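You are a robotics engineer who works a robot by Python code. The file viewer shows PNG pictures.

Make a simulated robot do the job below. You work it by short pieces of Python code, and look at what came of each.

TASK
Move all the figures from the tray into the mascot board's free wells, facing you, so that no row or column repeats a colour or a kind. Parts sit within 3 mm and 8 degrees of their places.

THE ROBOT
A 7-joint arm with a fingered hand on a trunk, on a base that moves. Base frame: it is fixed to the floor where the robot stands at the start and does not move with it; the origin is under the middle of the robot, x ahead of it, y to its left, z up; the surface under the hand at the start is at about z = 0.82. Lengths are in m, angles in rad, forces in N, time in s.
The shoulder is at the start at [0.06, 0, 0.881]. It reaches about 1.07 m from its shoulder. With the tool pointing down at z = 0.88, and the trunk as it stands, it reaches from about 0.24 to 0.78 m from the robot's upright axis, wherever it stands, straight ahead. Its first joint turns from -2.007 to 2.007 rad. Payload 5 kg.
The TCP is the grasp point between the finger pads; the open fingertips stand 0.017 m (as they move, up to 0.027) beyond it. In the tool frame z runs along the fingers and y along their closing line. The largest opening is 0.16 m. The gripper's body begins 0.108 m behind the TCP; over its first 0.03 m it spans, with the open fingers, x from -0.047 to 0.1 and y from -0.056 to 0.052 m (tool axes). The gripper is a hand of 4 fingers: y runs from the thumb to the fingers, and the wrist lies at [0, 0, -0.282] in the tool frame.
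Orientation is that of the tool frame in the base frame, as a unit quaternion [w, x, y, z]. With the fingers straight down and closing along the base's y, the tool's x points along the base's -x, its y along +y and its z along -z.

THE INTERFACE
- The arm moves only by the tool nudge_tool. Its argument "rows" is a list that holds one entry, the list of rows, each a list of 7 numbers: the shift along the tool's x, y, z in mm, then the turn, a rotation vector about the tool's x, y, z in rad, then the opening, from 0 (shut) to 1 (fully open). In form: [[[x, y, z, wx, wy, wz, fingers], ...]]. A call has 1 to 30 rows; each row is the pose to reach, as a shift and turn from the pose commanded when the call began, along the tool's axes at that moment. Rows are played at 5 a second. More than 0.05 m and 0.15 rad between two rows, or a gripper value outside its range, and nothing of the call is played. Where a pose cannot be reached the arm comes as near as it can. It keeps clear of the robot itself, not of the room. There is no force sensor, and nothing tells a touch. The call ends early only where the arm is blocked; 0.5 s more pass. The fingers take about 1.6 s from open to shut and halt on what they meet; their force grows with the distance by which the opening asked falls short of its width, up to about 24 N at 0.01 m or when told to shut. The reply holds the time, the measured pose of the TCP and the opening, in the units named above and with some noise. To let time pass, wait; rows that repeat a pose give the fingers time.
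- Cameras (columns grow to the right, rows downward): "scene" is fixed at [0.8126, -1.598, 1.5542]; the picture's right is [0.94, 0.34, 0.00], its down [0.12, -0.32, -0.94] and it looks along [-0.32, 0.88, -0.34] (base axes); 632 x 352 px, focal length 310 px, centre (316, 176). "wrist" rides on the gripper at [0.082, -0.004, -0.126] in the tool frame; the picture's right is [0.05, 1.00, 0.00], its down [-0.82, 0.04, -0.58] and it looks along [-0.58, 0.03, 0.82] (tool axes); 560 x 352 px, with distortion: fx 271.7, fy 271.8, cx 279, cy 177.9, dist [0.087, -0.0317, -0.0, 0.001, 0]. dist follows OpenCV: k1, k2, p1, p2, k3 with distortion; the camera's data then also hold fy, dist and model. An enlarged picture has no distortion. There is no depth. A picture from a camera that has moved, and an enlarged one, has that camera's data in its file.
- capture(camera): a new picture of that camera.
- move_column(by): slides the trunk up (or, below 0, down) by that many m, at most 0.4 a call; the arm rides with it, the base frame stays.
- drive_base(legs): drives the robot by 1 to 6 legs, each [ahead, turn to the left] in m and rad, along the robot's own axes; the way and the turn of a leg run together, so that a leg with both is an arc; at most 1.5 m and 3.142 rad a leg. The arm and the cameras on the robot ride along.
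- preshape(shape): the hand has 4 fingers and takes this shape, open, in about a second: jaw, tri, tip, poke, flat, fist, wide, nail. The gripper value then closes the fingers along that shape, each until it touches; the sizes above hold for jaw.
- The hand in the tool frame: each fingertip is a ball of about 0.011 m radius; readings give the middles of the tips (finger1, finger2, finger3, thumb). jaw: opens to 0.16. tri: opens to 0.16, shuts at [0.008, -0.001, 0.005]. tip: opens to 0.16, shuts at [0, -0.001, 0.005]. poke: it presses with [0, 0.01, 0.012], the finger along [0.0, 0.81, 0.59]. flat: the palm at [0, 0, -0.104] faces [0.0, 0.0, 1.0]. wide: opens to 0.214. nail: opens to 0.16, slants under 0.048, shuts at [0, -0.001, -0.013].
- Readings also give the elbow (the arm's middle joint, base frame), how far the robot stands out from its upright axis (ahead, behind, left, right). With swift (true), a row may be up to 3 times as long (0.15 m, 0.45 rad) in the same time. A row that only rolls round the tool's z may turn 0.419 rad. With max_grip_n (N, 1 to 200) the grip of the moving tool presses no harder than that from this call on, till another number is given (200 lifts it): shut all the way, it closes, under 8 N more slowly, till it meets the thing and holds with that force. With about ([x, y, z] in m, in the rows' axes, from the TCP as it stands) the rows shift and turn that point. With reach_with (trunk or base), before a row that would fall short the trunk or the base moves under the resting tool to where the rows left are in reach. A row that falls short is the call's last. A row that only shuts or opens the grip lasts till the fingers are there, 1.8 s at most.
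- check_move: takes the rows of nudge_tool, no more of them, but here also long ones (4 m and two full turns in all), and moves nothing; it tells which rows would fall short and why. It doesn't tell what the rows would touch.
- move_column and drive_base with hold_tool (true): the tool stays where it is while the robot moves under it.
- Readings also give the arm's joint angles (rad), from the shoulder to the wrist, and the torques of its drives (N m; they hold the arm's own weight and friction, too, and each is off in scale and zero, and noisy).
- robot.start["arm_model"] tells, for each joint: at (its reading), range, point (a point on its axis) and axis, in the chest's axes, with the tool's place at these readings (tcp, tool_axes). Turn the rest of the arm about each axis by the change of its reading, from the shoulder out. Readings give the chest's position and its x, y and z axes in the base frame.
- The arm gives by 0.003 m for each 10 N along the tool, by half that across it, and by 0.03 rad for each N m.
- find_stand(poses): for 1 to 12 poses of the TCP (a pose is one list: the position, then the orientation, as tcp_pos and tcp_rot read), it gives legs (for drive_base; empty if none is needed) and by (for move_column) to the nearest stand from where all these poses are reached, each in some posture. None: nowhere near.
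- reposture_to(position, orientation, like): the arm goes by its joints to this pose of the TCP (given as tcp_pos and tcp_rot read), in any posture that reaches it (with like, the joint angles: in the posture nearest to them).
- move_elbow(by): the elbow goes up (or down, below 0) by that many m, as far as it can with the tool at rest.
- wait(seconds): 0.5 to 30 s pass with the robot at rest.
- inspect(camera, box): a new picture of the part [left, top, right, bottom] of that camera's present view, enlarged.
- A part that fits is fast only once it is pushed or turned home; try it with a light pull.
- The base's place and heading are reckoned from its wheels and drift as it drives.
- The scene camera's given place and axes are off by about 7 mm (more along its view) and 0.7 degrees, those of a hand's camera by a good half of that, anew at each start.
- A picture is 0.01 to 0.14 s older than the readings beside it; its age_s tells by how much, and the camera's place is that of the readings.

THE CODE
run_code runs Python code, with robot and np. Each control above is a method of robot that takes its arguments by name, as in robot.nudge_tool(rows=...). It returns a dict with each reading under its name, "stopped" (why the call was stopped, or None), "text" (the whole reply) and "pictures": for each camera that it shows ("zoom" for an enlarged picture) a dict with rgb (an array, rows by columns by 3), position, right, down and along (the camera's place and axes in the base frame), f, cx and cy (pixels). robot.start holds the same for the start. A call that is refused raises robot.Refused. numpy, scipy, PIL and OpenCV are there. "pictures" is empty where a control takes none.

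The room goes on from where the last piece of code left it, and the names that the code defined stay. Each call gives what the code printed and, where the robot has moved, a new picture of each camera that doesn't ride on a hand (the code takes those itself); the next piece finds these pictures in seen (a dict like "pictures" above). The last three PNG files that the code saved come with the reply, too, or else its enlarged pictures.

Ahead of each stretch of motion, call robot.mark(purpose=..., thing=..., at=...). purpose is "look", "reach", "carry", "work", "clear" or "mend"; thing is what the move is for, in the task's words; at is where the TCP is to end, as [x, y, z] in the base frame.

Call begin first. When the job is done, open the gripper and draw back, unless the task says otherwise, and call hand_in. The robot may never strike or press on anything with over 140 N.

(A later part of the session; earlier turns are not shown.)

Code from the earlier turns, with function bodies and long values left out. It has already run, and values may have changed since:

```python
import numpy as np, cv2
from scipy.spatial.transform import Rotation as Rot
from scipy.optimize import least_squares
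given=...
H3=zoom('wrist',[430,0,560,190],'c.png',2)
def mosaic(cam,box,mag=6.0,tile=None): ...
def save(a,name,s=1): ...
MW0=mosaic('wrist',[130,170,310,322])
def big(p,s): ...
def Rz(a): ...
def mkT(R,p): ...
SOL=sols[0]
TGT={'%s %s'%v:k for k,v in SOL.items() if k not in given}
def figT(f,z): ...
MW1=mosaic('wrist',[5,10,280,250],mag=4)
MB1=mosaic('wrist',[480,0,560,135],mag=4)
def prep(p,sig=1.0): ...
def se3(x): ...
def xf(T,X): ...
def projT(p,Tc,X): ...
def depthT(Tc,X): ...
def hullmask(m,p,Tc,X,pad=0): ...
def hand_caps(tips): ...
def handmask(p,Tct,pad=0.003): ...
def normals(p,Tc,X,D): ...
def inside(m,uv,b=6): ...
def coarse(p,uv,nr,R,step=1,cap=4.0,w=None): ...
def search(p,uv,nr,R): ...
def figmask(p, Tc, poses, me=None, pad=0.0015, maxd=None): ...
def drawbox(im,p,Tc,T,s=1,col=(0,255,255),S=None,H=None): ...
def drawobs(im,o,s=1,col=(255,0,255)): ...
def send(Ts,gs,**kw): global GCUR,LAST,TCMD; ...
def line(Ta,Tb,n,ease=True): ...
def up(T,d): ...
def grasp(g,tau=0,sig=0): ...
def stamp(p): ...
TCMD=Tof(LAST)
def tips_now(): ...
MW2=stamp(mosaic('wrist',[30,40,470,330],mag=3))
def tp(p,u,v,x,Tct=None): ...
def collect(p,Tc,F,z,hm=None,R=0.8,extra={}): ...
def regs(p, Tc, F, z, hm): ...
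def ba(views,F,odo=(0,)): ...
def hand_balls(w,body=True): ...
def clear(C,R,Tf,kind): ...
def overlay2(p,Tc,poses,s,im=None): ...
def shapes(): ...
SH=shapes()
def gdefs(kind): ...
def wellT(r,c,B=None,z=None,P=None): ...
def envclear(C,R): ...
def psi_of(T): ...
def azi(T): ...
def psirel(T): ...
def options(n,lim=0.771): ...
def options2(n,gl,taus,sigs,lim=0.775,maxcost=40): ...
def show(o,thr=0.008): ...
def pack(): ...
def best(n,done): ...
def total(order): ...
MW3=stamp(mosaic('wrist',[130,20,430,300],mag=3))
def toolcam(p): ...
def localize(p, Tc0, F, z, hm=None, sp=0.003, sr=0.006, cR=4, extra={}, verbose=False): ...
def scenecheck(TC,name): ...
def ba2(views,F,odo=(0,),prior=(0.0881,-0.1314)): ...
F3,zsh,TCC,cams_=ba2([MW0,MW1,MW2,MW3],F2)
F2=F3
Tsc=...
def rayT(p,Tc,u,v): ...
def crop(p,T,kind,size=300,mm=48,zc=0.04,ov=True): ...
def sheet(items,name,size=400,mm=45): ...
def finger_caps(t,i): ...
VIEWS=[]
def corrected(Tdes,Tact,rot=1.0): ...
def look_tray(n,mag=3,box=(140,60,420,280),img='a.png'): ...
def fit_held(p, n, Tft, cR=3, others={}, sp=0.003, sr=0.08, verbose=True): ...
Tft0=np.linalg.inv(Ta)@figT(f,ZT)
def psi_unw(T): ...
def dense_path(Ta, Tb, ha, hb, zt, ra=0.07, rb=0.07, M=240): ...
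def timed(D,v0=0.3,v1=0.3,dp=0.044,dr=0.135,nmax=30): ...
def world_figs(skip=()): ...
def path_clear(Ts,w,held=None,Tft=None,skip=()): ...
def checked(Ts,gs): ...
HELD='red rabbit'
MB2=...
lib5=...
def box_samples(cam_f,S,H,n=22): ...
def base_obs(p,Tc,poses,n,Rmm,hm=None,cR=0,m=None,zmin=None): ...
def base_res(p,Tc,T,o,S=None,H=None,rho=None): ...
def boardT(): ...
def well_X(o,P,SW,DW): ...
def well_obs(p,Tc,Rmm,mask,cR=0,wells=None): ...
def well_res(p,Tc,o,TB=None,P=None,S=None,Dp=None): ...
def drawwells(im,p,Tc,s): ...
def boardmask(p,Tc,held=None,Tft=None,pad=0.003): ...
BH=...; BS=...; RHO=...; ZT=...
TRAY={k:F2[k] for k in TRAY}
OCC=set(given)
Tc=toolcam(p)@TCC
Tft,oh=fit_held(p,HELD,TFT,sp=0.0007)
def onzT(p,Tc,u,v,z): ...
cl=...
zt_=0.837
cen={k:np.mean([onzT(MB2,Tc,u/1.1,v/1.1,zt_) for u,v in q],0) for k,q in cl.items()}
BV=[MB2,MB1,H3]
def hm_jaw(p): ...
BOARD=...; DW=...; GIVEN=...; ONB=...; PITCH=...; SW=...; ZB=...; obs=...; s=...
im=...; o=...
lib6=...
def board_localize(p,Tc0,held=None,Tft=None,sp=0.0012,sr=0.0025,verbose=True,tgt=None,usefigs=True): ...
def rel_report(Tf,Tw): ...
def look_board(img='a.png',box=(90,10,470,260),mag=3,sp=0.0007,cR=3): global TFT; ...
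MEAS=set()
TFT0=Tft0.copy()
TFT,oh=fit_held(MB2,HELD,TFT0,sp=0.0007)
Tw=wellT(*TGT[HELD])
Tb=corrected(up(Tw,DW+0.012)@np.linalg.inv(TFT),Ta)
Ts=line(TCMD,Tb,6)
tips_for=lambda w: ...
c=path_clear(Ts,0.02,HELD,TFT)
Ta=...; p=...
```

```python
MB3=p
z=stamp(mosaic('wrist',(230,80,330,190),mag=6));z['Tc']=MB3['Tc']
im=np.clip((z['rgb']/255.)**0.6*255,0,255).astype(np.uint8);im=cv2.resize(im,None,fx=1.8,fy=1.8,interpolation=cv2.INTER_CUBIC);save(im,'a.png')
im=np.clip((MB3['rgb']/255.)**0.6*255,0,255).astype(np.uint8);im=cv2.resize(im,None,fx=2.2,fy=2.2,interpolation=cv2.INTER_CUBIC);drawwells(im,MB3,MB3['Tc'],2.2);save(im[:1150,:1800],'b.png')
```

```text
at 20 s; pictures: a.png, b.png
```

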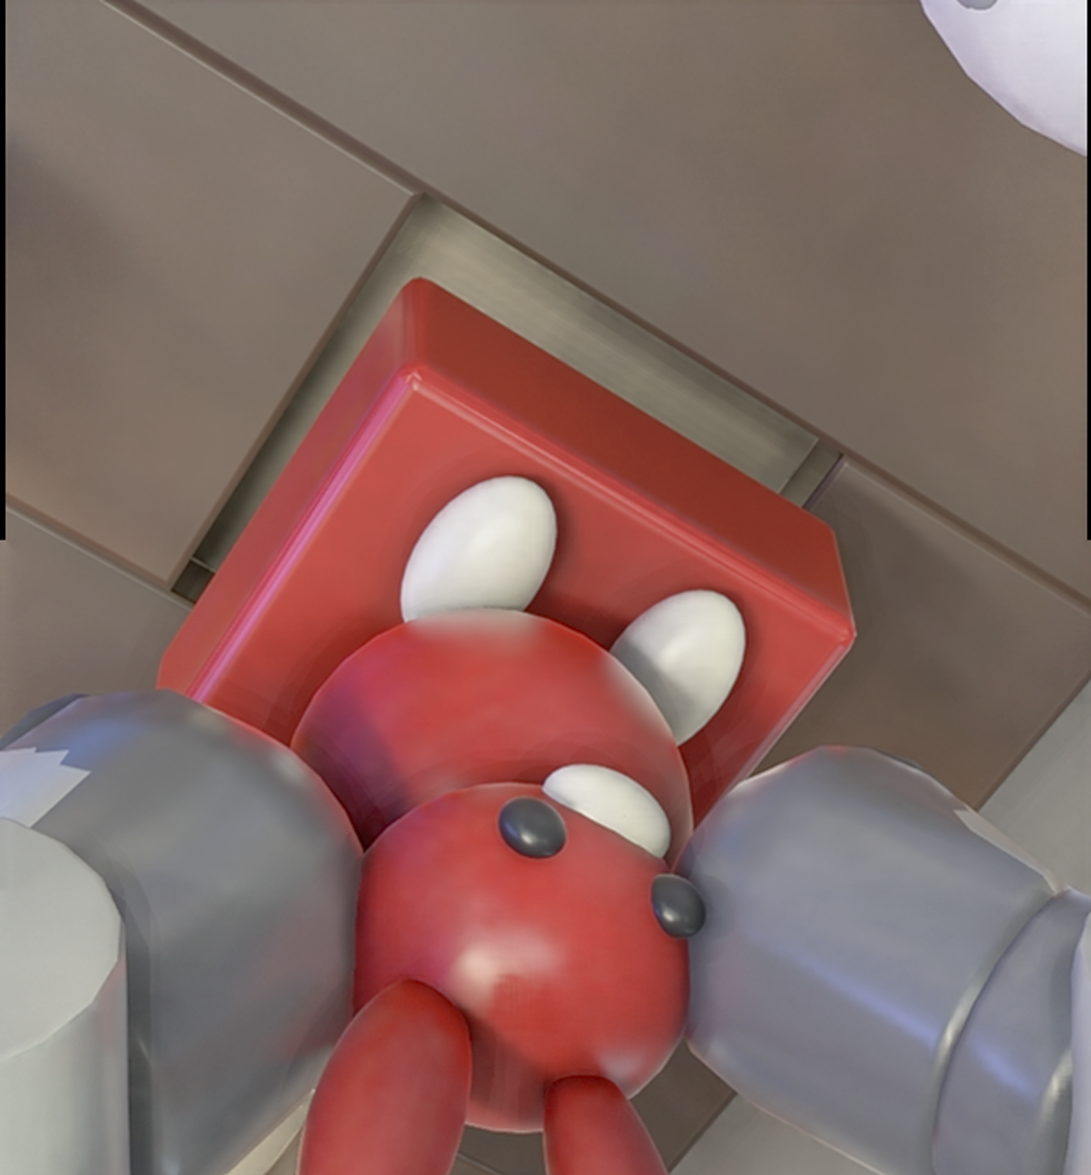

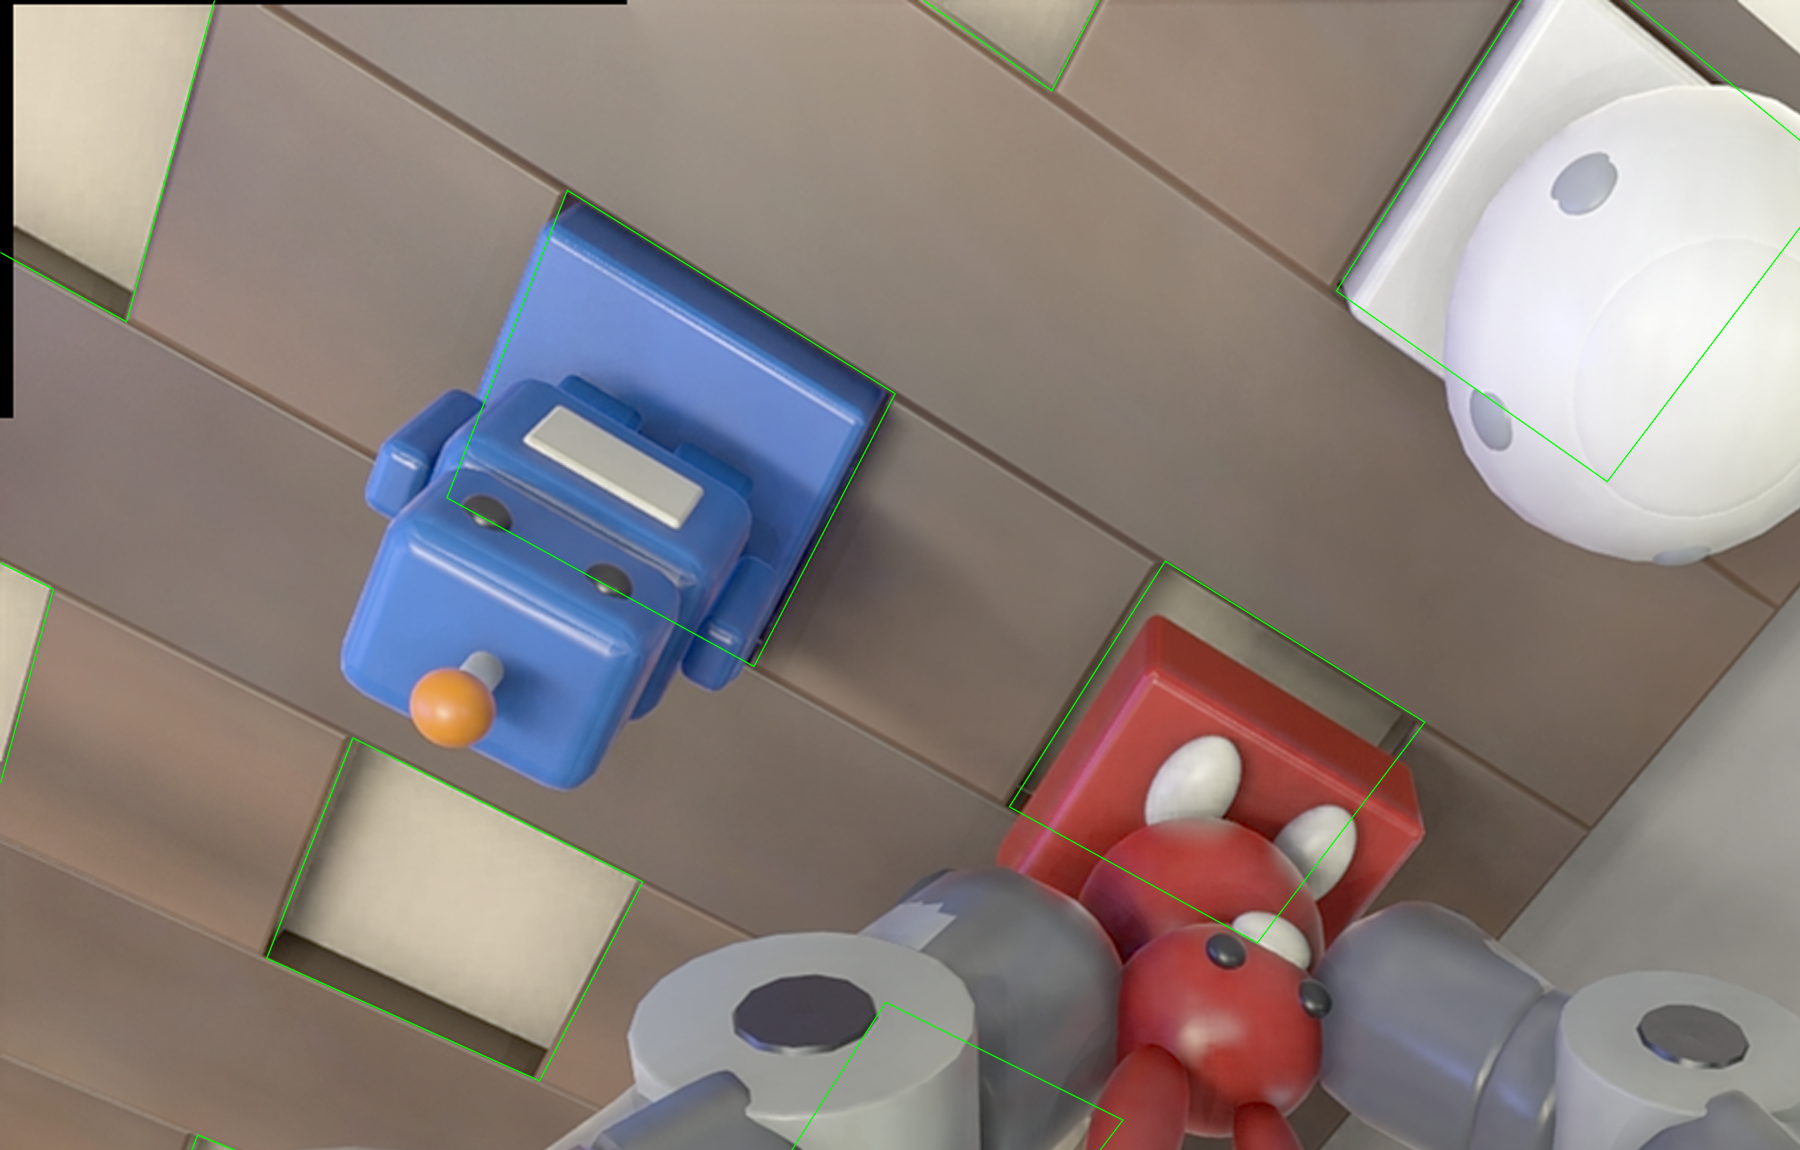

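```python
lib7=r'''
BV_=0.0006
def search_signed(p,uv,nr,R,sign):
    R=int(np.ceil(R)); k=np.arange(-R-1,R+1.01,0.5); tg=np.c_[nr[:,1],-nr[:,0]];prof=0
    L=np.ascontiguousarray(p['lab'][...,0])
    for o in range(-4,5):
        P=uv[:,None,:]+k[None,:,None]*nr[:,None,:]+o*tg[:,None,:]
        prof=prof+cv2.remap(L,P[...,0].astype(np.float32),P[...,1].astype(np.float32),cv2.INTER_LINEAR,borderMode=cv2.BORDER_REPLICATE)/9
    g=(prof[:,2:]-prof[:,:-2])*sign[:,None]; kk=k[1:-1]
    i=(g*np.exp(-0.5*(kk/(1.5*R))**2)[None]).argmax(1); ok=(i>0)&(i<len(kk)-1); i=np.clip(i,1,len(kk)-2); r=np.arange(len(i))
    a,b,c=g[r,i-1],g[r,i],g[r,i+1]; d=np.clip(0.5*(a-c)/np.minimum(a-2*b+c,-1e-6),-1,1)
    return uv+(kk[i]+0.5*d)[:,None]*nr,b,ok&(b>0.6)
def well_X(o,P,SW,DW): return np.c_[(o['rc']*[1,-1])*P+o['U'][:,:2]*SW,o['U'][:,2]*DW]+o['N']*BV_
def well_obs(p,Tc,Rmm,mask,cR=0,wells=None):
    prep(p);TB=boardT();cam=xf(np.linalg.inv(TB),Tc[:3,3]);U=[];D=[];RC=[];K=[];N=[];LG=[];t=np.linspace(-0.43,0.43,14)
    for r in range(5):
        for c in range(5):
            cf=cam-[r*PITCH,-c*PITCH,0]
            if depthT(Tc,xf(TB,[r*PITCH,-c*PITCH,0]))[0]<0.06: continue
            for s in (-1,1):   # seams beside the well
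                for a in ([-1.3,-1.15,-1.0,-0.85,-0.7,-0.6,-1.36] if c<4 else [-0.6,-0.7,-0.85,-1.0])+([0.6,0.7,0.85,1.0] if c==0 else []):
                    U.append((s/2,a,1));D.append((0,1,0));RC.append((r,c));K.append(2);N.append((0,0,-0.8));LG.append((1,0,0))
            if (r,c) in OCC: continue
            for ax in (0,1):
                for s in (-1,1):
                    wv=(SW/2-s*cf[ax])/cf[2];e=np.zeros(3);e[ax]=s
                    if abs(wv)<0.03: continue
                    for a in t:
                        u=np.array([s/2,a,0] if ax==0 else [a,s/2,0],float);nn=np.zeros(3)
                        if wv>0:
                            # floor edge: only where the crossing rims do not hide it
                            X=u*[SW,SW,0];q=X+(cf-X)*DW/cf[2]
                            if abs(q[1-ax])>SW/2-0.001: continue
                        else:
                            u[2]=1;al=np.arctan(-wv);nn=e*(1-np.cos(al))+np.array([0,0,np.sin(al)-1])
                        U.append(u);D.append((0,1,0) if ax==0 else (1,0,0));RC.append((r,c));K.append(0);N.append(nn);LG.append(-e)
    if not U: return None
    o=dict(U=np.array(U,float),rc=np.array(RC,float),K=np.array(K),N=np.array(N,float));D=np.array(D,float);LG=np.array(LG,float)
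    X=xf(TB,well_X(o,PITCH,SW,DW));uv,nr=normals(p,Tc,X,D@TB[:3,:3].T);px=p['f']/np.maximum(depthT(Tc,X),0.01)/1000
    sg=np.sign(((projT(p,Tc,X+LG@TB[:3,:3].T*1e-3)-uv)*nr).sum(1))
    m=mask|p['bad'];ok=inside(m,uv)
    if ok.sum()<15: return None
    if cR:
        R=int(cR*np.median(px[ok]));sh,sc=coarse(p,uv[ok],nr[ok],R,max(1,R//20),cap=2,w=np.where(o['K'][ok]==2,0.5,1.0));uv=uv+sh;ok&=inside(m,uv)
    q,g,good=search_signed(p,uv[ok],nr[ok],max(2,Rmm*np.median(px[ok])),sg[ok])
    idx=np.where(ok)[0][good];out={k:v[idx] for k,v in o.items()}
    out.update(uv=q[good],nr=nr[idx],px=px[idx],w=np.where(out['K']==2,0.35,1.0)*np.minimum(1,g[good]/2))
    return out
def boardmask(p,Tc,held=None,Tft=None,pad=0.003):
    m=handmask(p,TCC,0.002);p['hm']=m.copy()
    for n,T in ONB.items():
        d=depthT(Tc,T[:3,3])[0]
        if d<0.03: continue
        for j,part in enumerate(SH[n.split()[1]]):
            X=part/1000
            if j==0: X=X.copy();X[:,2]=np.maximum(X[:,2]*BH/0.0144,DW)
            hullmask(m,p,Tc,xf(T,X),pad*p['f']/d)
    if held:
        for j,part in enumerate(SH[held.split()[1]]): hullmask(m,p,TCC,xf(Tft,part/1000*([1,1,BH/0.0144] if j==0 else 1)),(0.0009 if j==0 else 0.002)*p['f']/0.19)
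    return m
def fit_seated(p,Tc,n,hm=None,free_z=False,verbose=True):
    T0_=ONB[n];x=np.zeros(4);W=dict(ONB)
    hm=p['hm'] if hm is None else hm
    mk=lambda x:T0_@mkT(Rz(x[2]),[x[0],x[1],x[3]])
    for it,R in enumerate((1.2,0.8,0.5)):
        W[n]=mk(x);o=base_obs(p,Tc,W,n,R,hm,2 if it==0 else 0,zmin=DW+0.002)
        if o is None: return None
        o['w']=np.where(o['K']==2,o['w']*2,o['w'])
        s=least_squares(lambda x:np.r_[base_res(p,Tc,mk(x),o)/0.15,x/[.001,.001,.03,.005 if free_z else 1e-5]],x,loss='soft_l1',x_scale=[1e-3,1e-3,.02,1e-3]);x=s.x
    D=np.linalg.inv(wellT(*WHERE[n]))@mk(x)
    if verbose: print(n,'in well: xy',np.round(D[:2,3]*1e3,2),'z %.2f yaw %.1f'%(D[2,3]*1e3,np.degrees(np.arctan2(D[1,0],D[0,0]))),'n',len(o['w']),'rms %.2f'%(np.sqrt(np.median(s.fun[:-4]**2))*1.48*0.15))
    return mk(x),o
'''
exec(lib7)
WHERE={'%s %s'%v:k for k,v in SOL.items()}
BV=[MB2,MB1,H3,MB3]
for it in range(3):
    obs=[]
    for p in BV:
        m=hm_jaw(p) if p is H3 else boardmask(p,p['Tc'],HELD if p in (MB2,MB3) and False else (HELD if (p is MB2 or p is MB3) else None),TFT,0.002) if False else (hm_jaw(p) if p is H3 else boardmask(p,p['Tc'],HELD if (p is MB2 or p is MB3) else None,TFT,0.002))
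        obs.append(well_obs(p,p['Tc'],(1,0.7,0.6)[it],m))
    T0s=[MW1['Tc'] if p is MB1 else MW0['Tc'] if p is H3 else toolcam(p)@TCC for p in BV]
    xs=[np.r_[(np.linalg.inv(T)@p['Tc'])[:3,3],Rot.from_matrix((np.linalg.inv(T)@p['Tc'])[:3,:3]).as_rotvec()] for T,p in zip(T0s,BV)]
    def res(x):
        out=[well_res(p,T0s[i]@se3(x[7+6*i:13+6*i]),o,figT(x[:3],x[3]),*x[4:7])/0.2 for i,(p,o) in enumerate(zip(BV,obs))]
        return np.concatenate(out+[x[7:]/np.tile([.001]*3+[.002]*3,len(BV))])
    s=least_squares(res,np.r_[BOARD,ZB,PITCH,SW,DW,np.concatenate(xs)],loss='soft_l1',x_scale=1e-3)
    BOARD=s.x[:3];ZB,PITCH,SW,DW=s.x[3:7];print(s.x[:7]*1000,[len(o['w']) for o in obs],np.sqrt(np.median(s.fun**2))*1.48*0.2)
    for i,p in enumerate(BV): p['Tc']=T0s[i]@se3(s.x[7+6*i:13+6*i])
    GIVEN={'%s %s'%v:wellT(*k) for k,v in given.items()};ONB=dict(GIVEN)
print(s.x[7:].reshape(-1,6)*1000)
for p,o in zip(BV,obs):
    rr=well_res(p,p['Tc'],o)/o['w'];sg=np.sign(((projT(p,p['Tc'],xf(boardT(),well_X(o,PITCH,SW,DW)+[1e-3,0,0]))-projT(p,p['Tc'],xf(boardT(),well_X(o,PITCH,SW,DW))))*o['nr']).sum(1))
    print('seam bias',np.median((rr*sg)[o['K']==2]),np.std(rr[o['K']==2]),(o['K']==2).sum())
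for p,n_ in ((MB3,'blue robot'),(MB3,'white mushroom'),(MB2,'yellow rabbit'),(MB1,'white rabbit')):
    fit_seated(p,p['Tc'],n_);fit_seated(p,p['Tc'],n_,free_z=True)
Ta=MB3['Tc']@np.linalg.inv(TCC);rel_report(Ta@TFT,Tw)
im=big(MB3,1.25);drawwells(im,MB3,MB3['Tc'],1.25);drawobs(im,obs[3],1.25);save(im,'a.png')
MSB=mosaic('scene',[355,136,460,195]);MSB['tips']=np.zeros((0,3))
Ts_=Tsc.copy();x=np.zeros(6)
for it,R in enumerate((3,2,1.5,1.5)):
    m=np.zeros(MSB['rgb'].shape[:2],np.uint8)
    for n_,T in list(ONB.items())+[(HELD,Ta@TFT)]:
        for part in SH[n_.split()[1]]: hullmask(m,MSB,Ts_@se3(x),xf(T,part/1000),2)
    o=well_obs(MSB,Ts_@se3(x),R,m,10 if it==0 else 0);o['w'][o['K']==2]=0
    s=least_squares(lambda x:np.r_[well_res(MSB,Ts_@se3(x),o)/0.4,x/np.array([.004]*3+[.003]*3)],x,loss='soft_l1',x_scale=1e-3);x=s.x
print(x*1000);TscB=Ts_@se3(x);MSB['Tc']=TscB
im=big(MSB,5);drawwells(im,MSB,TscB,5);drawbox(im,MSB,TscB,Ta@TFT,5)
for T in ONB.values(): drawbox(im,MSB,TscB,T,5)
save(im[350:1400,400:2100],'b.png')
```

```text
[478.0374 652.2333 494.8647 835.2807  67.9201  34.9936   6.7631] [446, 104, 230, 155] 0.06706125983041279
[478.1685 652.0502 494.7856 835.464   67.891   35.0058   6.806 ] [443, 102, 229, 158] 0.06280768828610776
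[477.9179 652.2979 494.8341 835.3665  67.9209  34.9972   6.7686] [449, 102, 229, 153] 0.06269188234024059
[[ -0.001   -0.3648   0.1789  -1.6341  -0.1433  -1.1881]
 [ -0.0117   0.1654  -0.0783   0.1861   0.6489   1.6671]
 [  0.7526   1.4504  -1.6752   0.7793  -0.0399   1.2268]
 [ -0.1159  -3.2756   0.6339  -9.2563 -11.3801  -5.4054]]
seam bias -0.21054001354441165 0.19866033633892446 122
seam bias -0.2855170573885591 0.10632655812425038 27
seam bias -0.7629965253317726 0.28123722111046173 35
seam bias -0.22264001299101033 0.18551567810864172 56
blue robot in well: xy [0.75 0.46] z 0.00 yaw -0.2 n 49 rms 0.06
blue robot in well: xy [0.66 0.5 ] z -0.27 yaw -0.0 n 52 rms 0.05
white mushroom in well: xy [-0.42  1.67] z -0.00 yaw -0.2 n 36 rms 0.08
white mushroom in well: xy [-0.42  1.45] z -1.28 yaw 0.2 n 36 rms 0.03
yellow rabbit in well: xy [0.05 0.17] z 0.00 yaw -0.1 n 67 rms 0.12
yellow rabbit in well: xy [ 2.14 -0.77] z 1.96 yaw -0.3 n 68 rms 0.10
white rabbit in well: xy [0.59 0.81] z 0.00 yaw 0.1 n 68 rms 0.19
white rabbit in well: xy [5.45 8.17] z 10.60 yaw -0.2 n 68 rms 0.07
base vs well: xy [-0.8   1.55] above floor 18.5 tilt [0.6 0.8] yaw -0.3 play left -0.93
[-0.977  -1.5578  1.5995 -0.0683  0.8332  0.1763]
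at 20 s; pictures: a.png, b.png
```

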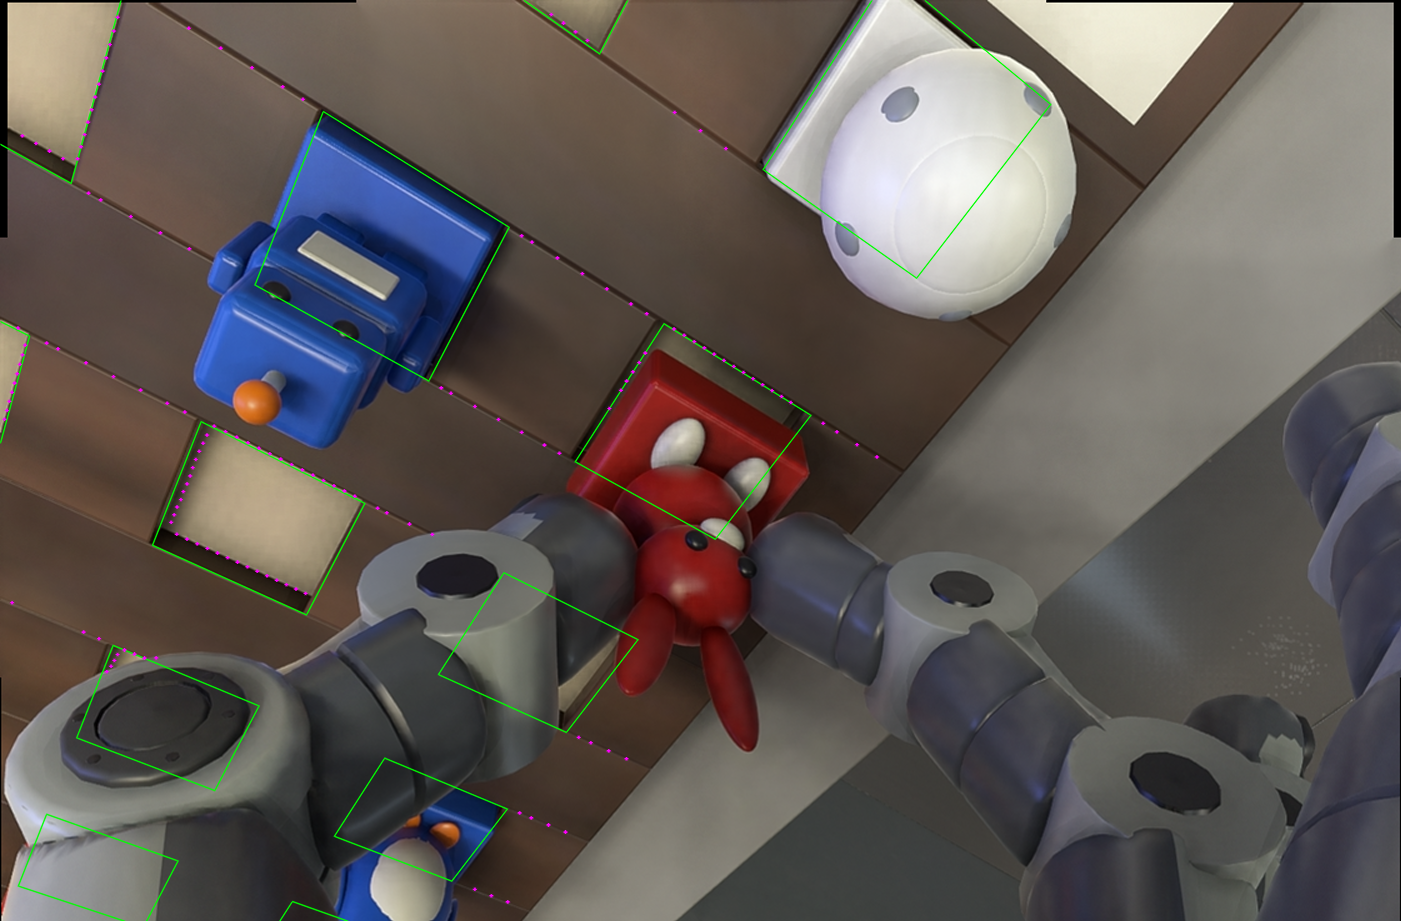

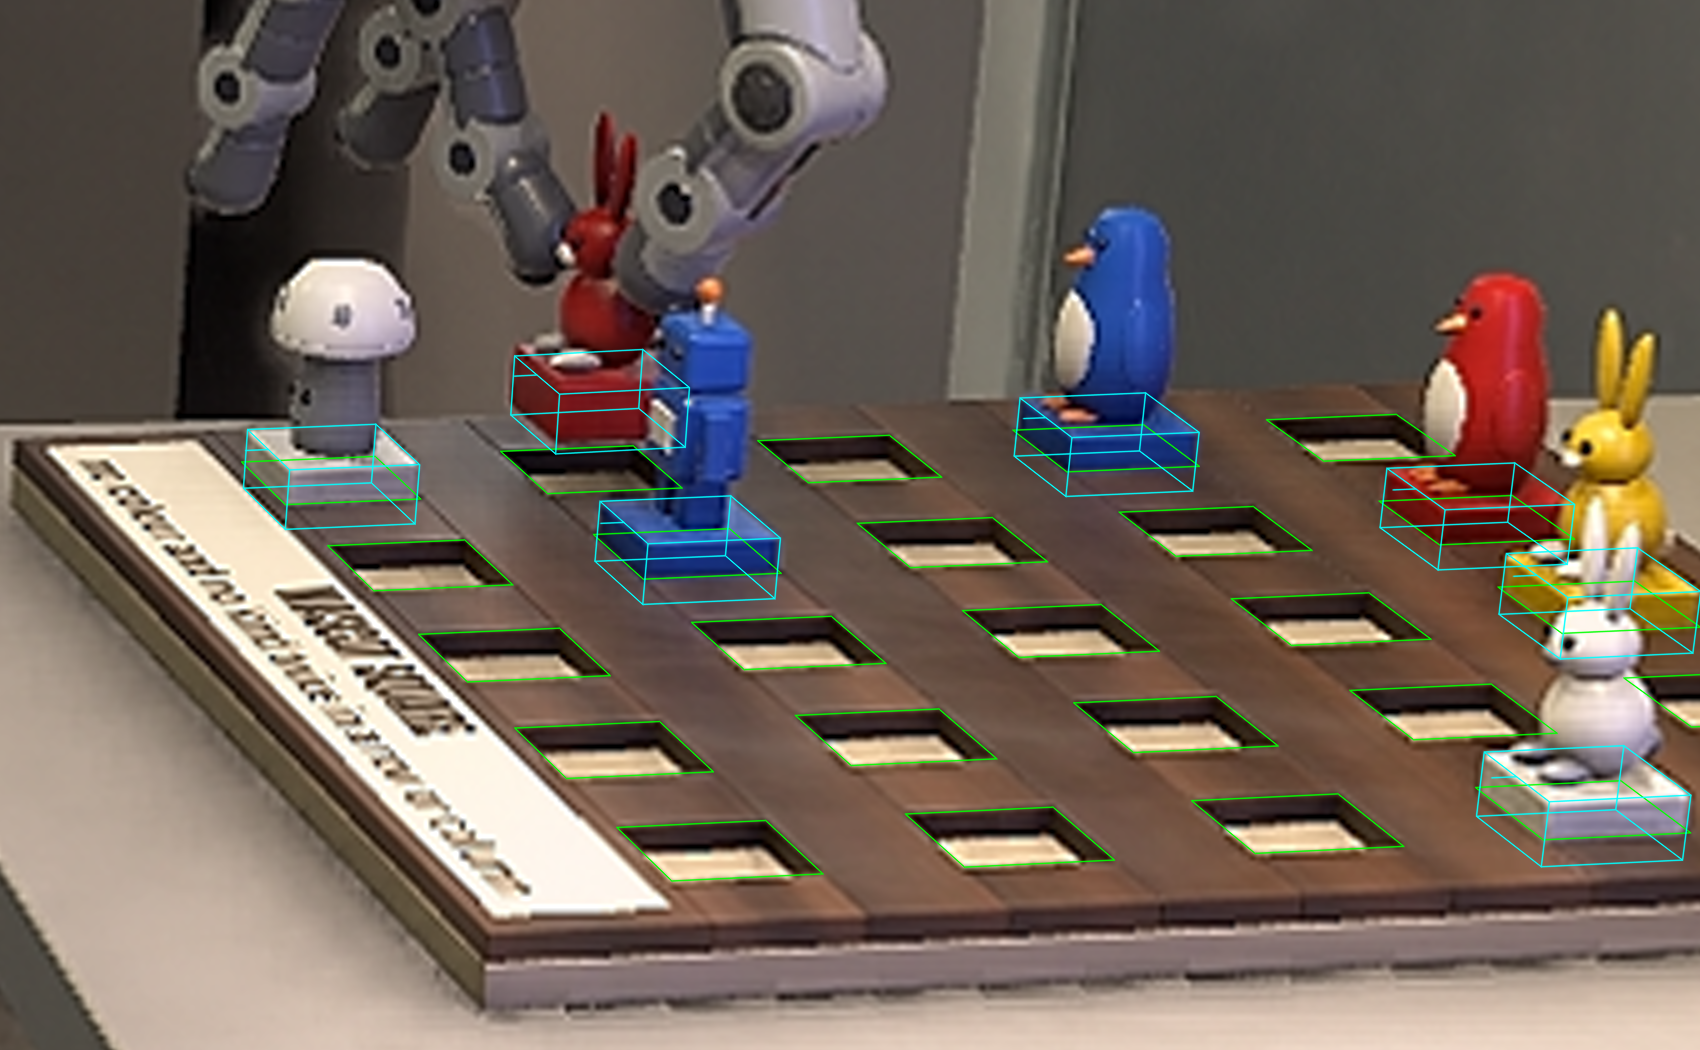

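```python
print(MB3['spread'],MB2['spread'])
p=stamp(mosaic('wrist',(0,0,560,300),mag=3));print(p['spread'],p['position']-MB3['position'],p['along']-MB3['along']);MB4=p
p1=stamp(robot.inspect(camera='wrist',box=[0,0,560,352])['pictures']['zoom']);print(p1['f'],p1['cx'],p1['cy'],p1['rgb'].shape)
for q in (MB3,MB4,p1):
    for sp,sr in ((0.0012,0.0025),(0.01,0.03)):
        Tc=board_localize(q,toolcam(q)@TCC,HELD,TFT,sp=sp,sr=sr,tgt=(1,0),usefigs=False);rel_report(Tc@np.linalg.inv(TCC)@TFT,Tw)
Tc=board_localize(MB4,toolcam(MB4)@TCC,HELD,TFT,sp=0.0012,sr=0.0003,tgt=(1,0),usefigs=False);o=MB4['wobs']
im=big(MB4,1);drawwells(im,MB4,Tc,1)
rr=((projT(MB4,Tc,xf(boardT(),well_X(o,PITCH,SW,DW)))-o['uv'])*o['nr']).sum(1)
for (u,v),d,nn in zip(o['uv'],rr,o['nr']): cv2.line(im,(int(u),int(v)),(int(u-d*nn[0]*15),int(v-d*nn[1]*15)),(255,0,255),1,cv2.LINE_AA)
save(im,'a.png')
```

```text
[0. 0. 0.] [0. 0. 0.]
[0. 0. 0.] [0. 0. 0.] [ 0.  0. -0.]
278.2 279.7 176.6 (350, 560, 3)
board loc [  0.6  -2.2   0.4  -5.4 -13.5  -4.3] pts 164 wells 10 figs 0 rms 0.13 target pts 43 res 0.28
base vs well: xy [-0.65  1.22] above floor 19.0 tilt [0.7 0.6] yaw -0.5 play left -0.62
board loc [  2.   -2.5   1.2  -5.3 -20.9  -6.4] pts 155 wells 10 figs 0 rms 0.11 target pts 42 res 0.25
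base vs well: xy [-0.86  1.24] above floor 18.2 tilt [1.1 0.8] yaw -0.6 play left -0.69
board loc [-1.7 -1.3 -1.1 -3.8 -0.1 -2.1] pts 294 wells 14 figs 0 rms 0.06 target pts 44 res 0.35
base vs well: xy [-0.13  1.13] above floor 20.5 tilt [0.2 0.2] yaw -0.1 play left -0.43
board loc [-1.7 -1.4 -1.1 -4.1 -0.  -2.2] pts 294 wells 14 figs 0 rms 0.06 target pts 44 res 0.34
base vs well: xy [-0.13  1.15] above floor 20.5 tilt [0.2 0.2] yaw -0.1 play left -0.45
board loc [-1.5 -2.  -0.9 -6.1 -0.8 -4. ] pts 285 wells 13 figs 0 rms 0.13 target pts 43 res 0.62
base vs well: xy [-0.05  1.16] above floor 20.2 tilt [0.2 0.3] yaw -0.1 play left -0.45
board loc [-1.5 -2.2 -0.9 -6.7 -0.7 -4.1] pts 284 wells 13 figs 0 rms 0.14 target pts 43 res 0.61
base vs well: xy [-0.05  1.19] above floor 20.1 tilt [0.2 0.3] yaw -0.0 play left -0.47
board loc [-1.6 -0.9 -1.1 -2.4 -0.1 -1.6] pts 293 wells 14 figs 0 rms 0.06 target pts 44 res 0.37
at 20 s; pictures: a.png
```

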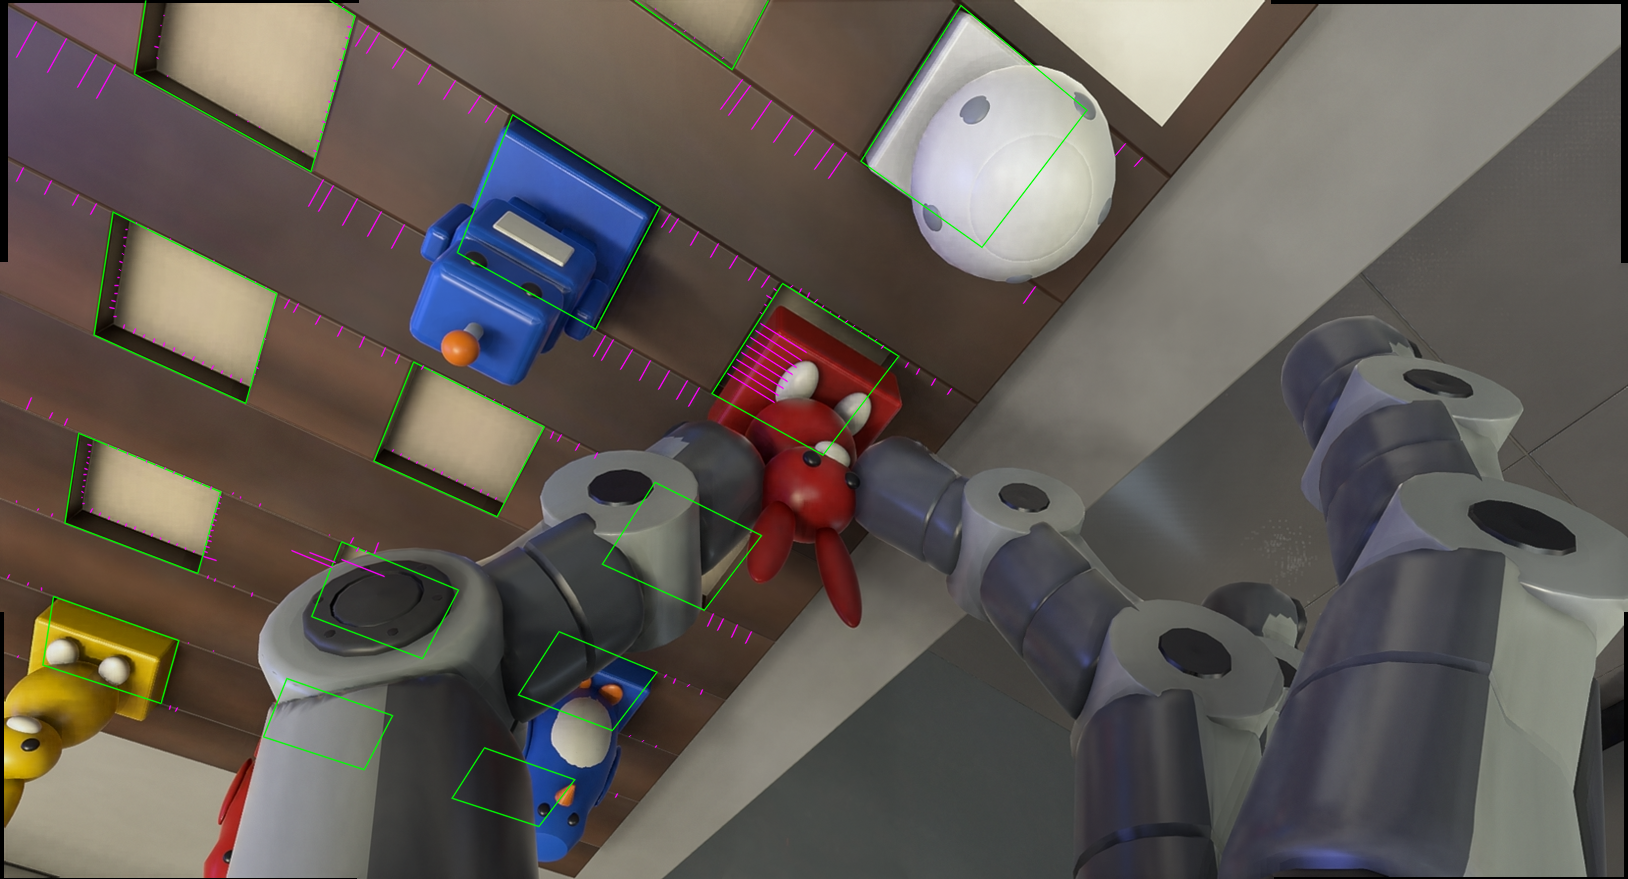

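```python
MB4['Tc']=board_localize(MB4,toolcam(MB4)@TCC,HELD,TFT,tgt=(1,0),usefigs=False)
def inwell(p,Tc,u,v,z,rc):
    X=onzT(p,Tc,u,v,ZB+z);return np.round((xf(np.linalg.inv(boardT()),X)-[rc[0]*PITCH,-rc[1]*PITCH,0])*1000,2)
for nm_,u,v,zz in [('left inner',425,198,DW-.0005),('left inner',193,560,DW-.0005),('left outer',414,193,DW),('left outer',170,588,DW),('front inner',440,205,DW-.0003),('front inner',818,440,DW-.0003),('right floor',817,441,0),('right floor',778,492,0),('right top in',840,458,DW-.0006),('right top out',847,458,DW),('back floor',212,570,0),('back top',190,603,DW)]:
    print(nm_,inwell(z,MB4['Tc'],u/1.8,v/1.8,zz,(1,0)))
def rectify(p,Tc,rc,zz,half=24,s=12):
    g=(np.arange(2*half*s)+0.5)/s-half;Y,X=np.meshgrid(-g,-g)
    P=xf(boardT(),np.c_[X.ravel()/1000+rc[0]*PITCH,Y.ravel()/1000-rc[1]*PITCH,np.full(X.size,zz)]);uv=projT(p,Tc,P).astype(np.float32).reshape(X.shape+(2,))
    im=cv2.remap(p['rgb'],uv[...,0],uv[...,1],cv2.INTER_CUBIC);im=np.clip((im/255.)**0.6*255,0,255).astype(np.uint8)
    a=(half-SW*500)*s;b=(half+SW*500)*s
    for t in (a,b):
        for u in range(0,2*half*s,24):
            cv2.line(im,(int(t),u),(int(t),u+8),(0,255,0),1);cv2.line(im,(u,int(t)),(u+8,int(t)),(0,255,0),1)
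    return im
zz=DW-0.0005
save(np.concatenate([np.concatenate([rectify(z,MB4['Tc'],(1,0),zz),rectify(MB4,MB4['Tc'],(1,0),zz),rectify(MB2,MB2['Tc'],(1,0),zz)],1),np.concatenate([rectify(MB4,MB4['Tc'],(2,1),zz),rectify(MB4,MB4['Tc'],(0,0),zz),rectify(MB2,MB2['Tc'],(2,1),zz)],1)],0),'a.png')
```

```text
board loc [-1.7 -1.3 -1.1 -3.8 -0.1 -2.1] pts 294 wells 14 figs 0 rms 0.06 target pts 44 res 0.35
left inner [-17.25 -17.43   6.27]
left inner [ 14.57 -17.38   6.27]
left outer [-17.3  -18.32   6.77]
left outer [ 17.2  -17.78   6.77]
front inner [-17.45 -16.37   6.47]
front inner [-17.54  15.17   6.47]
right floor [-15.44  17.42   0.  ]
right floor [-10.61  17.4    0.  ]
right top in [-17.19  17.42   6.17]
right top out [-17.65  17.62   6.77]
back floor [ 17.51 -14.65   0.  ]
back top [ 17.47 -15.96   6.77]
at 20 s; pictures: a.png
```

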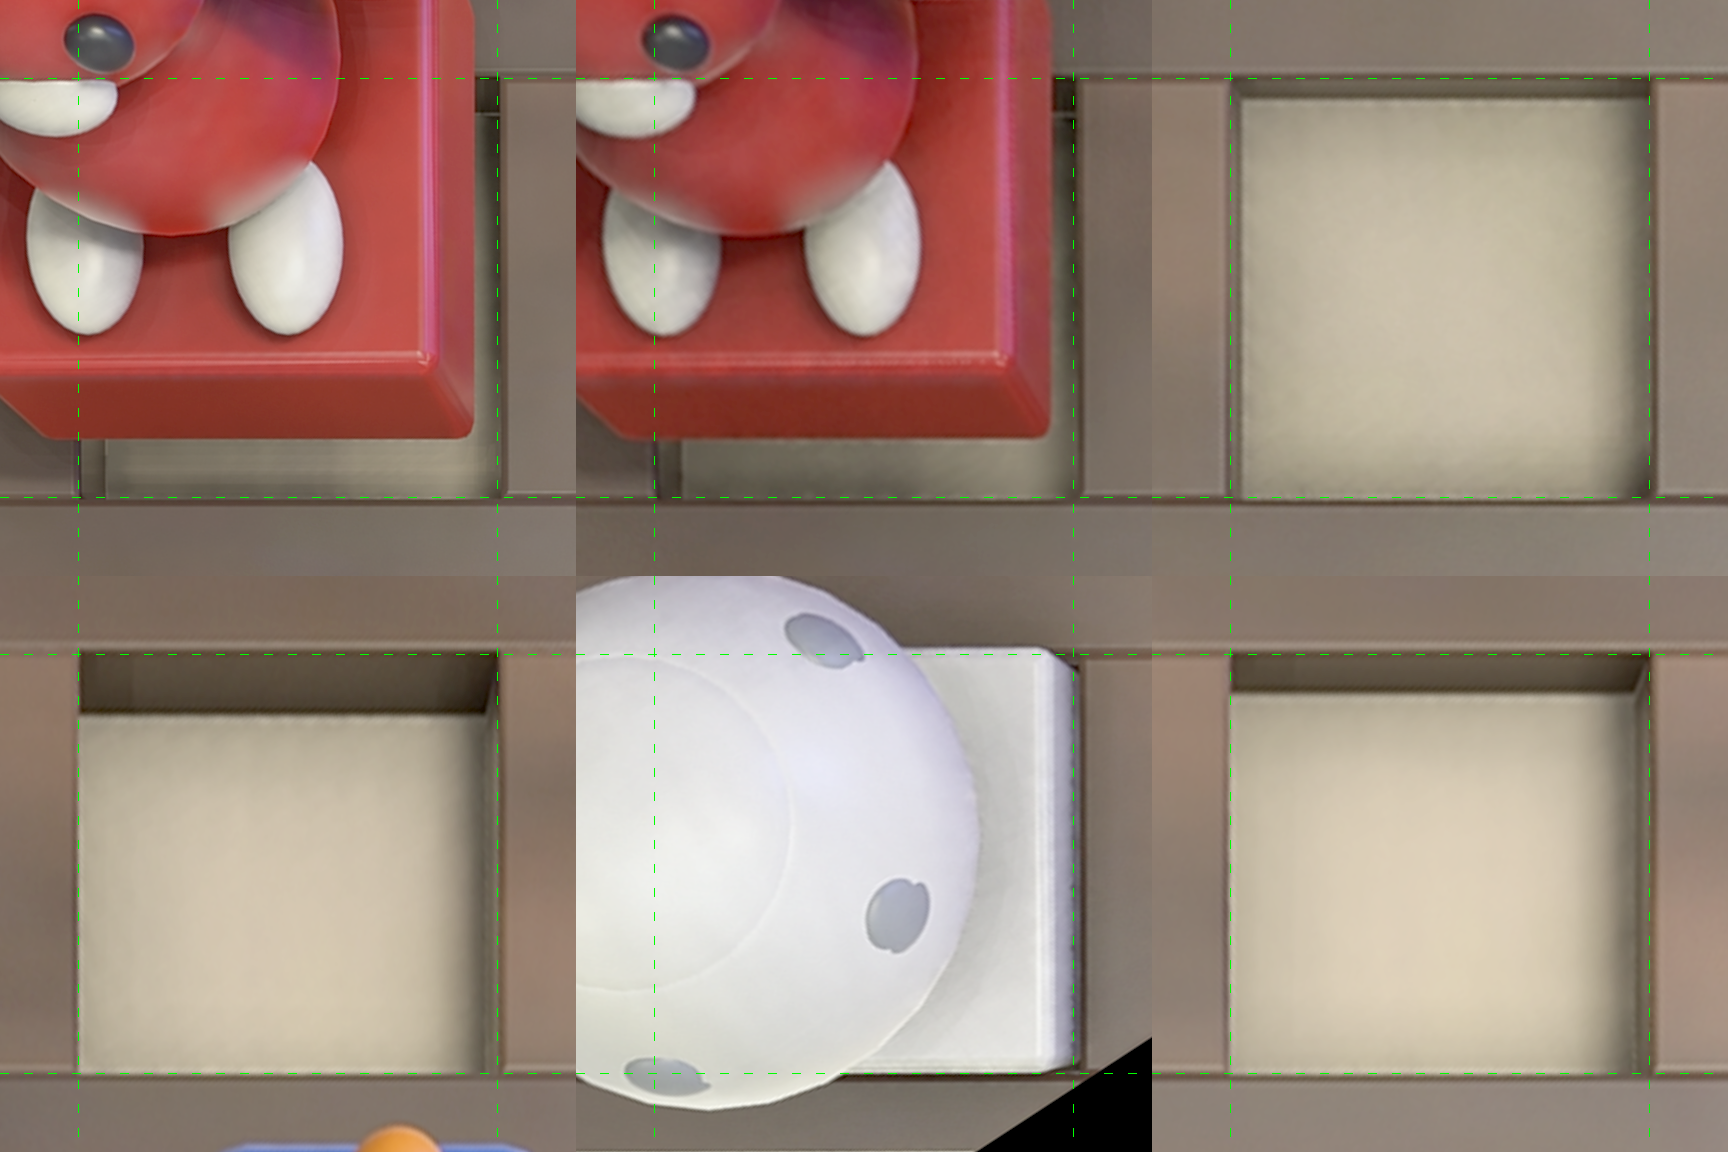

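```python
lib7=lib7.replace("N.append((0,0,-0.8))","N.append((0.4,0,-0.8))").replace("w=np.where(out['K']==2,0.35,1.0)*np.minimum(1,g[good]/2))","w=np.where(out['K']==2,0.35,np.where((out['U'][:,1]==-0.5)&(out['K']==0),0.15,1.0))*np.minimum(1,g[good]/2))")
exec(lib7)
MB4['Tc']=board_localize(MB4,toolcam(MB4)@TCC,HELD,TFT,tgt=(1,0),usefigs=False)
TFT,oh=fit_held(z,HELD,TFT0,sp=0.0007)
Ta=MB4['Tc']@np.linalg.inv(TCC);D=rel_report(Ta@TFT,Tw)
def place_cmd(Ta,h,yaw=True,tilt=0.0,off=(0,0)):
    # command that puts the held base centred at height h over the floor; turns about the base's bottom centre
    Tw=wellT(*TGT[HELD]);Tf=Ta@TFT
    rv=Rot.from_matrix(Tw[:3,:3]@Tf[:3,:3].T).as_rotvec()*[tilt,tilt,1.0 if yaw else 0]
    Rr=Rot.from_rotvec(rv).as_matrix();goal=xf(Tw,[off[0],off[1],h])
    pa=goal+Rr@(Ta[:3,3]-Tf[:3,3])
    return mkT(Rr@TCMD[:3,:3],TCMD[:3,3]+pa-Ta[:3,3])
Tb=place_cmd(Ta,DW+0.002)
Ts=line(TCMD,Tb,3,False)
for T in Ts: T[:2,3]=Tb[:2,3]
r=send(Ts,[0]*3)
p,Ta=look_board(box=(0,0,560,300))
```

```text
board loc [-1.4 -0.8 -1.1 -2.3 -1.  -1.5] pts 290 wells 14 figs 0 rms 0.02 target pts 40 res 0.05
held shift mm [-0.24  0.44 -1.16] turn deg [1.6 0.8 0.3] sd [0.6 0.7 0.7] [1.  0.8 0.3] base moved [ 0.44 -0.86 -1.18] rms 0.03 n 93
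base vs well: xy [-0.1   0.91] above floor 20.8 tilt [ 0.3 -0. ] yaw -0.2 play left -0.24
t 21.4 rows 3 err mm [-0.8  0.4  0.8] mrad [-1.  6.  3.] w 0.0161 q [-0.913, 0.981, 0.454, 1.162, -0.757, 1.269, -1.477] stop None
held shift mm [-0.1   0.29 -1.09] turn deg [1.5 0.7 0.2] sd [0.6 0.6 0.6] [0.9 0.8 0.3] base moved [ 0.45 -0.93 -1.12] rms 0.04 n 95
board loc [-1.4  1.  -1.1 -5.5 -0.8 -1.7] pts 275 wells 13 figs 0 rms 0.03 target pts 31 res 0.03
actual-cmd [-0.06 -0.05  1.88] [ 4. -1.  5.]
base vs well: xy [-0.22  0.53] above floor 8.4 tilt [0.2 0. ] yaw 0.4 play left 0.08
at 21 s; pictures: scene
```

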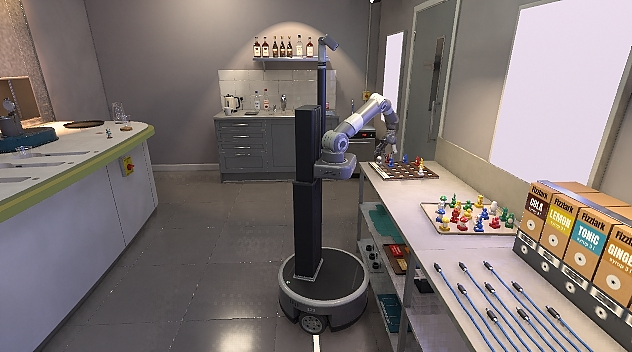

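```python
lib6=lib6.replace("im=big(p,1.25);drawwells(im,p,p['Tc'],1.25);drawobs(im,oh,1.25);drawbox(im,p,TCC,TFT,1.25)","im=big(p,1);drawwells(im,p,p['Tc'],1);drawobs(im,oh,1);drawbox(im,p,TCC,TFT,1)").replace("drawobs(im,o,1.25)","drawobs(im,o,1)").replace("box=(90,10,470,260)","box=(0,0,560,300)")
exec(lib6)
Tb=place_cmd(Ta,0.003,yaw=False)
Ts=line(TCMD,Tb,3,False)
for T,k in zip(Ts,(0.1,0.5,1)): T[:2,3]=Tb[:2,3];T[2,3]=TCMD[2,3]+(Tb[2,3]-TCMD[2,3])*k
r=send(Ts,[0]*3);print(r['joint torques'])
p,Ta=look_board()
```

```text
t 22.3 rows 3 err mm [-0.9  0.9  1.6] mrad [-2.  5.  3.] w 0.0161 q [-0.916, 0.988, 0.452, 1.159, -0.757, 1.264, -1.473] stop None
[-0.8, -31.48, 5.42, -10.66, -0.02, -0.06, -0.02]
held shift mm [-0.13 -0.13 -0.52] turn deg [0.9 1.9 0.6] sd [0.6 0.6 0.6] [0.9 0.8 0.3] base moved [ 1.41 -0.87 -0.5 ] rms 0.04 n 98
board loc [-0.3  0.6 -2.1 -4.4 -0.6 -2.3] pts 259 wells 13 figs 0 rms 0.03 target pts 18 res 0.04
actual-cmd [-0.36  0.55  3.01] [ 5. -1.  5.]
base vs well: xy [ 0.81 -0.26] above floor 3.5 tilt [ 0.3 -1.3] yaw -0.0 play left -0.08
at 22 s; pictures: scene, a.png
```

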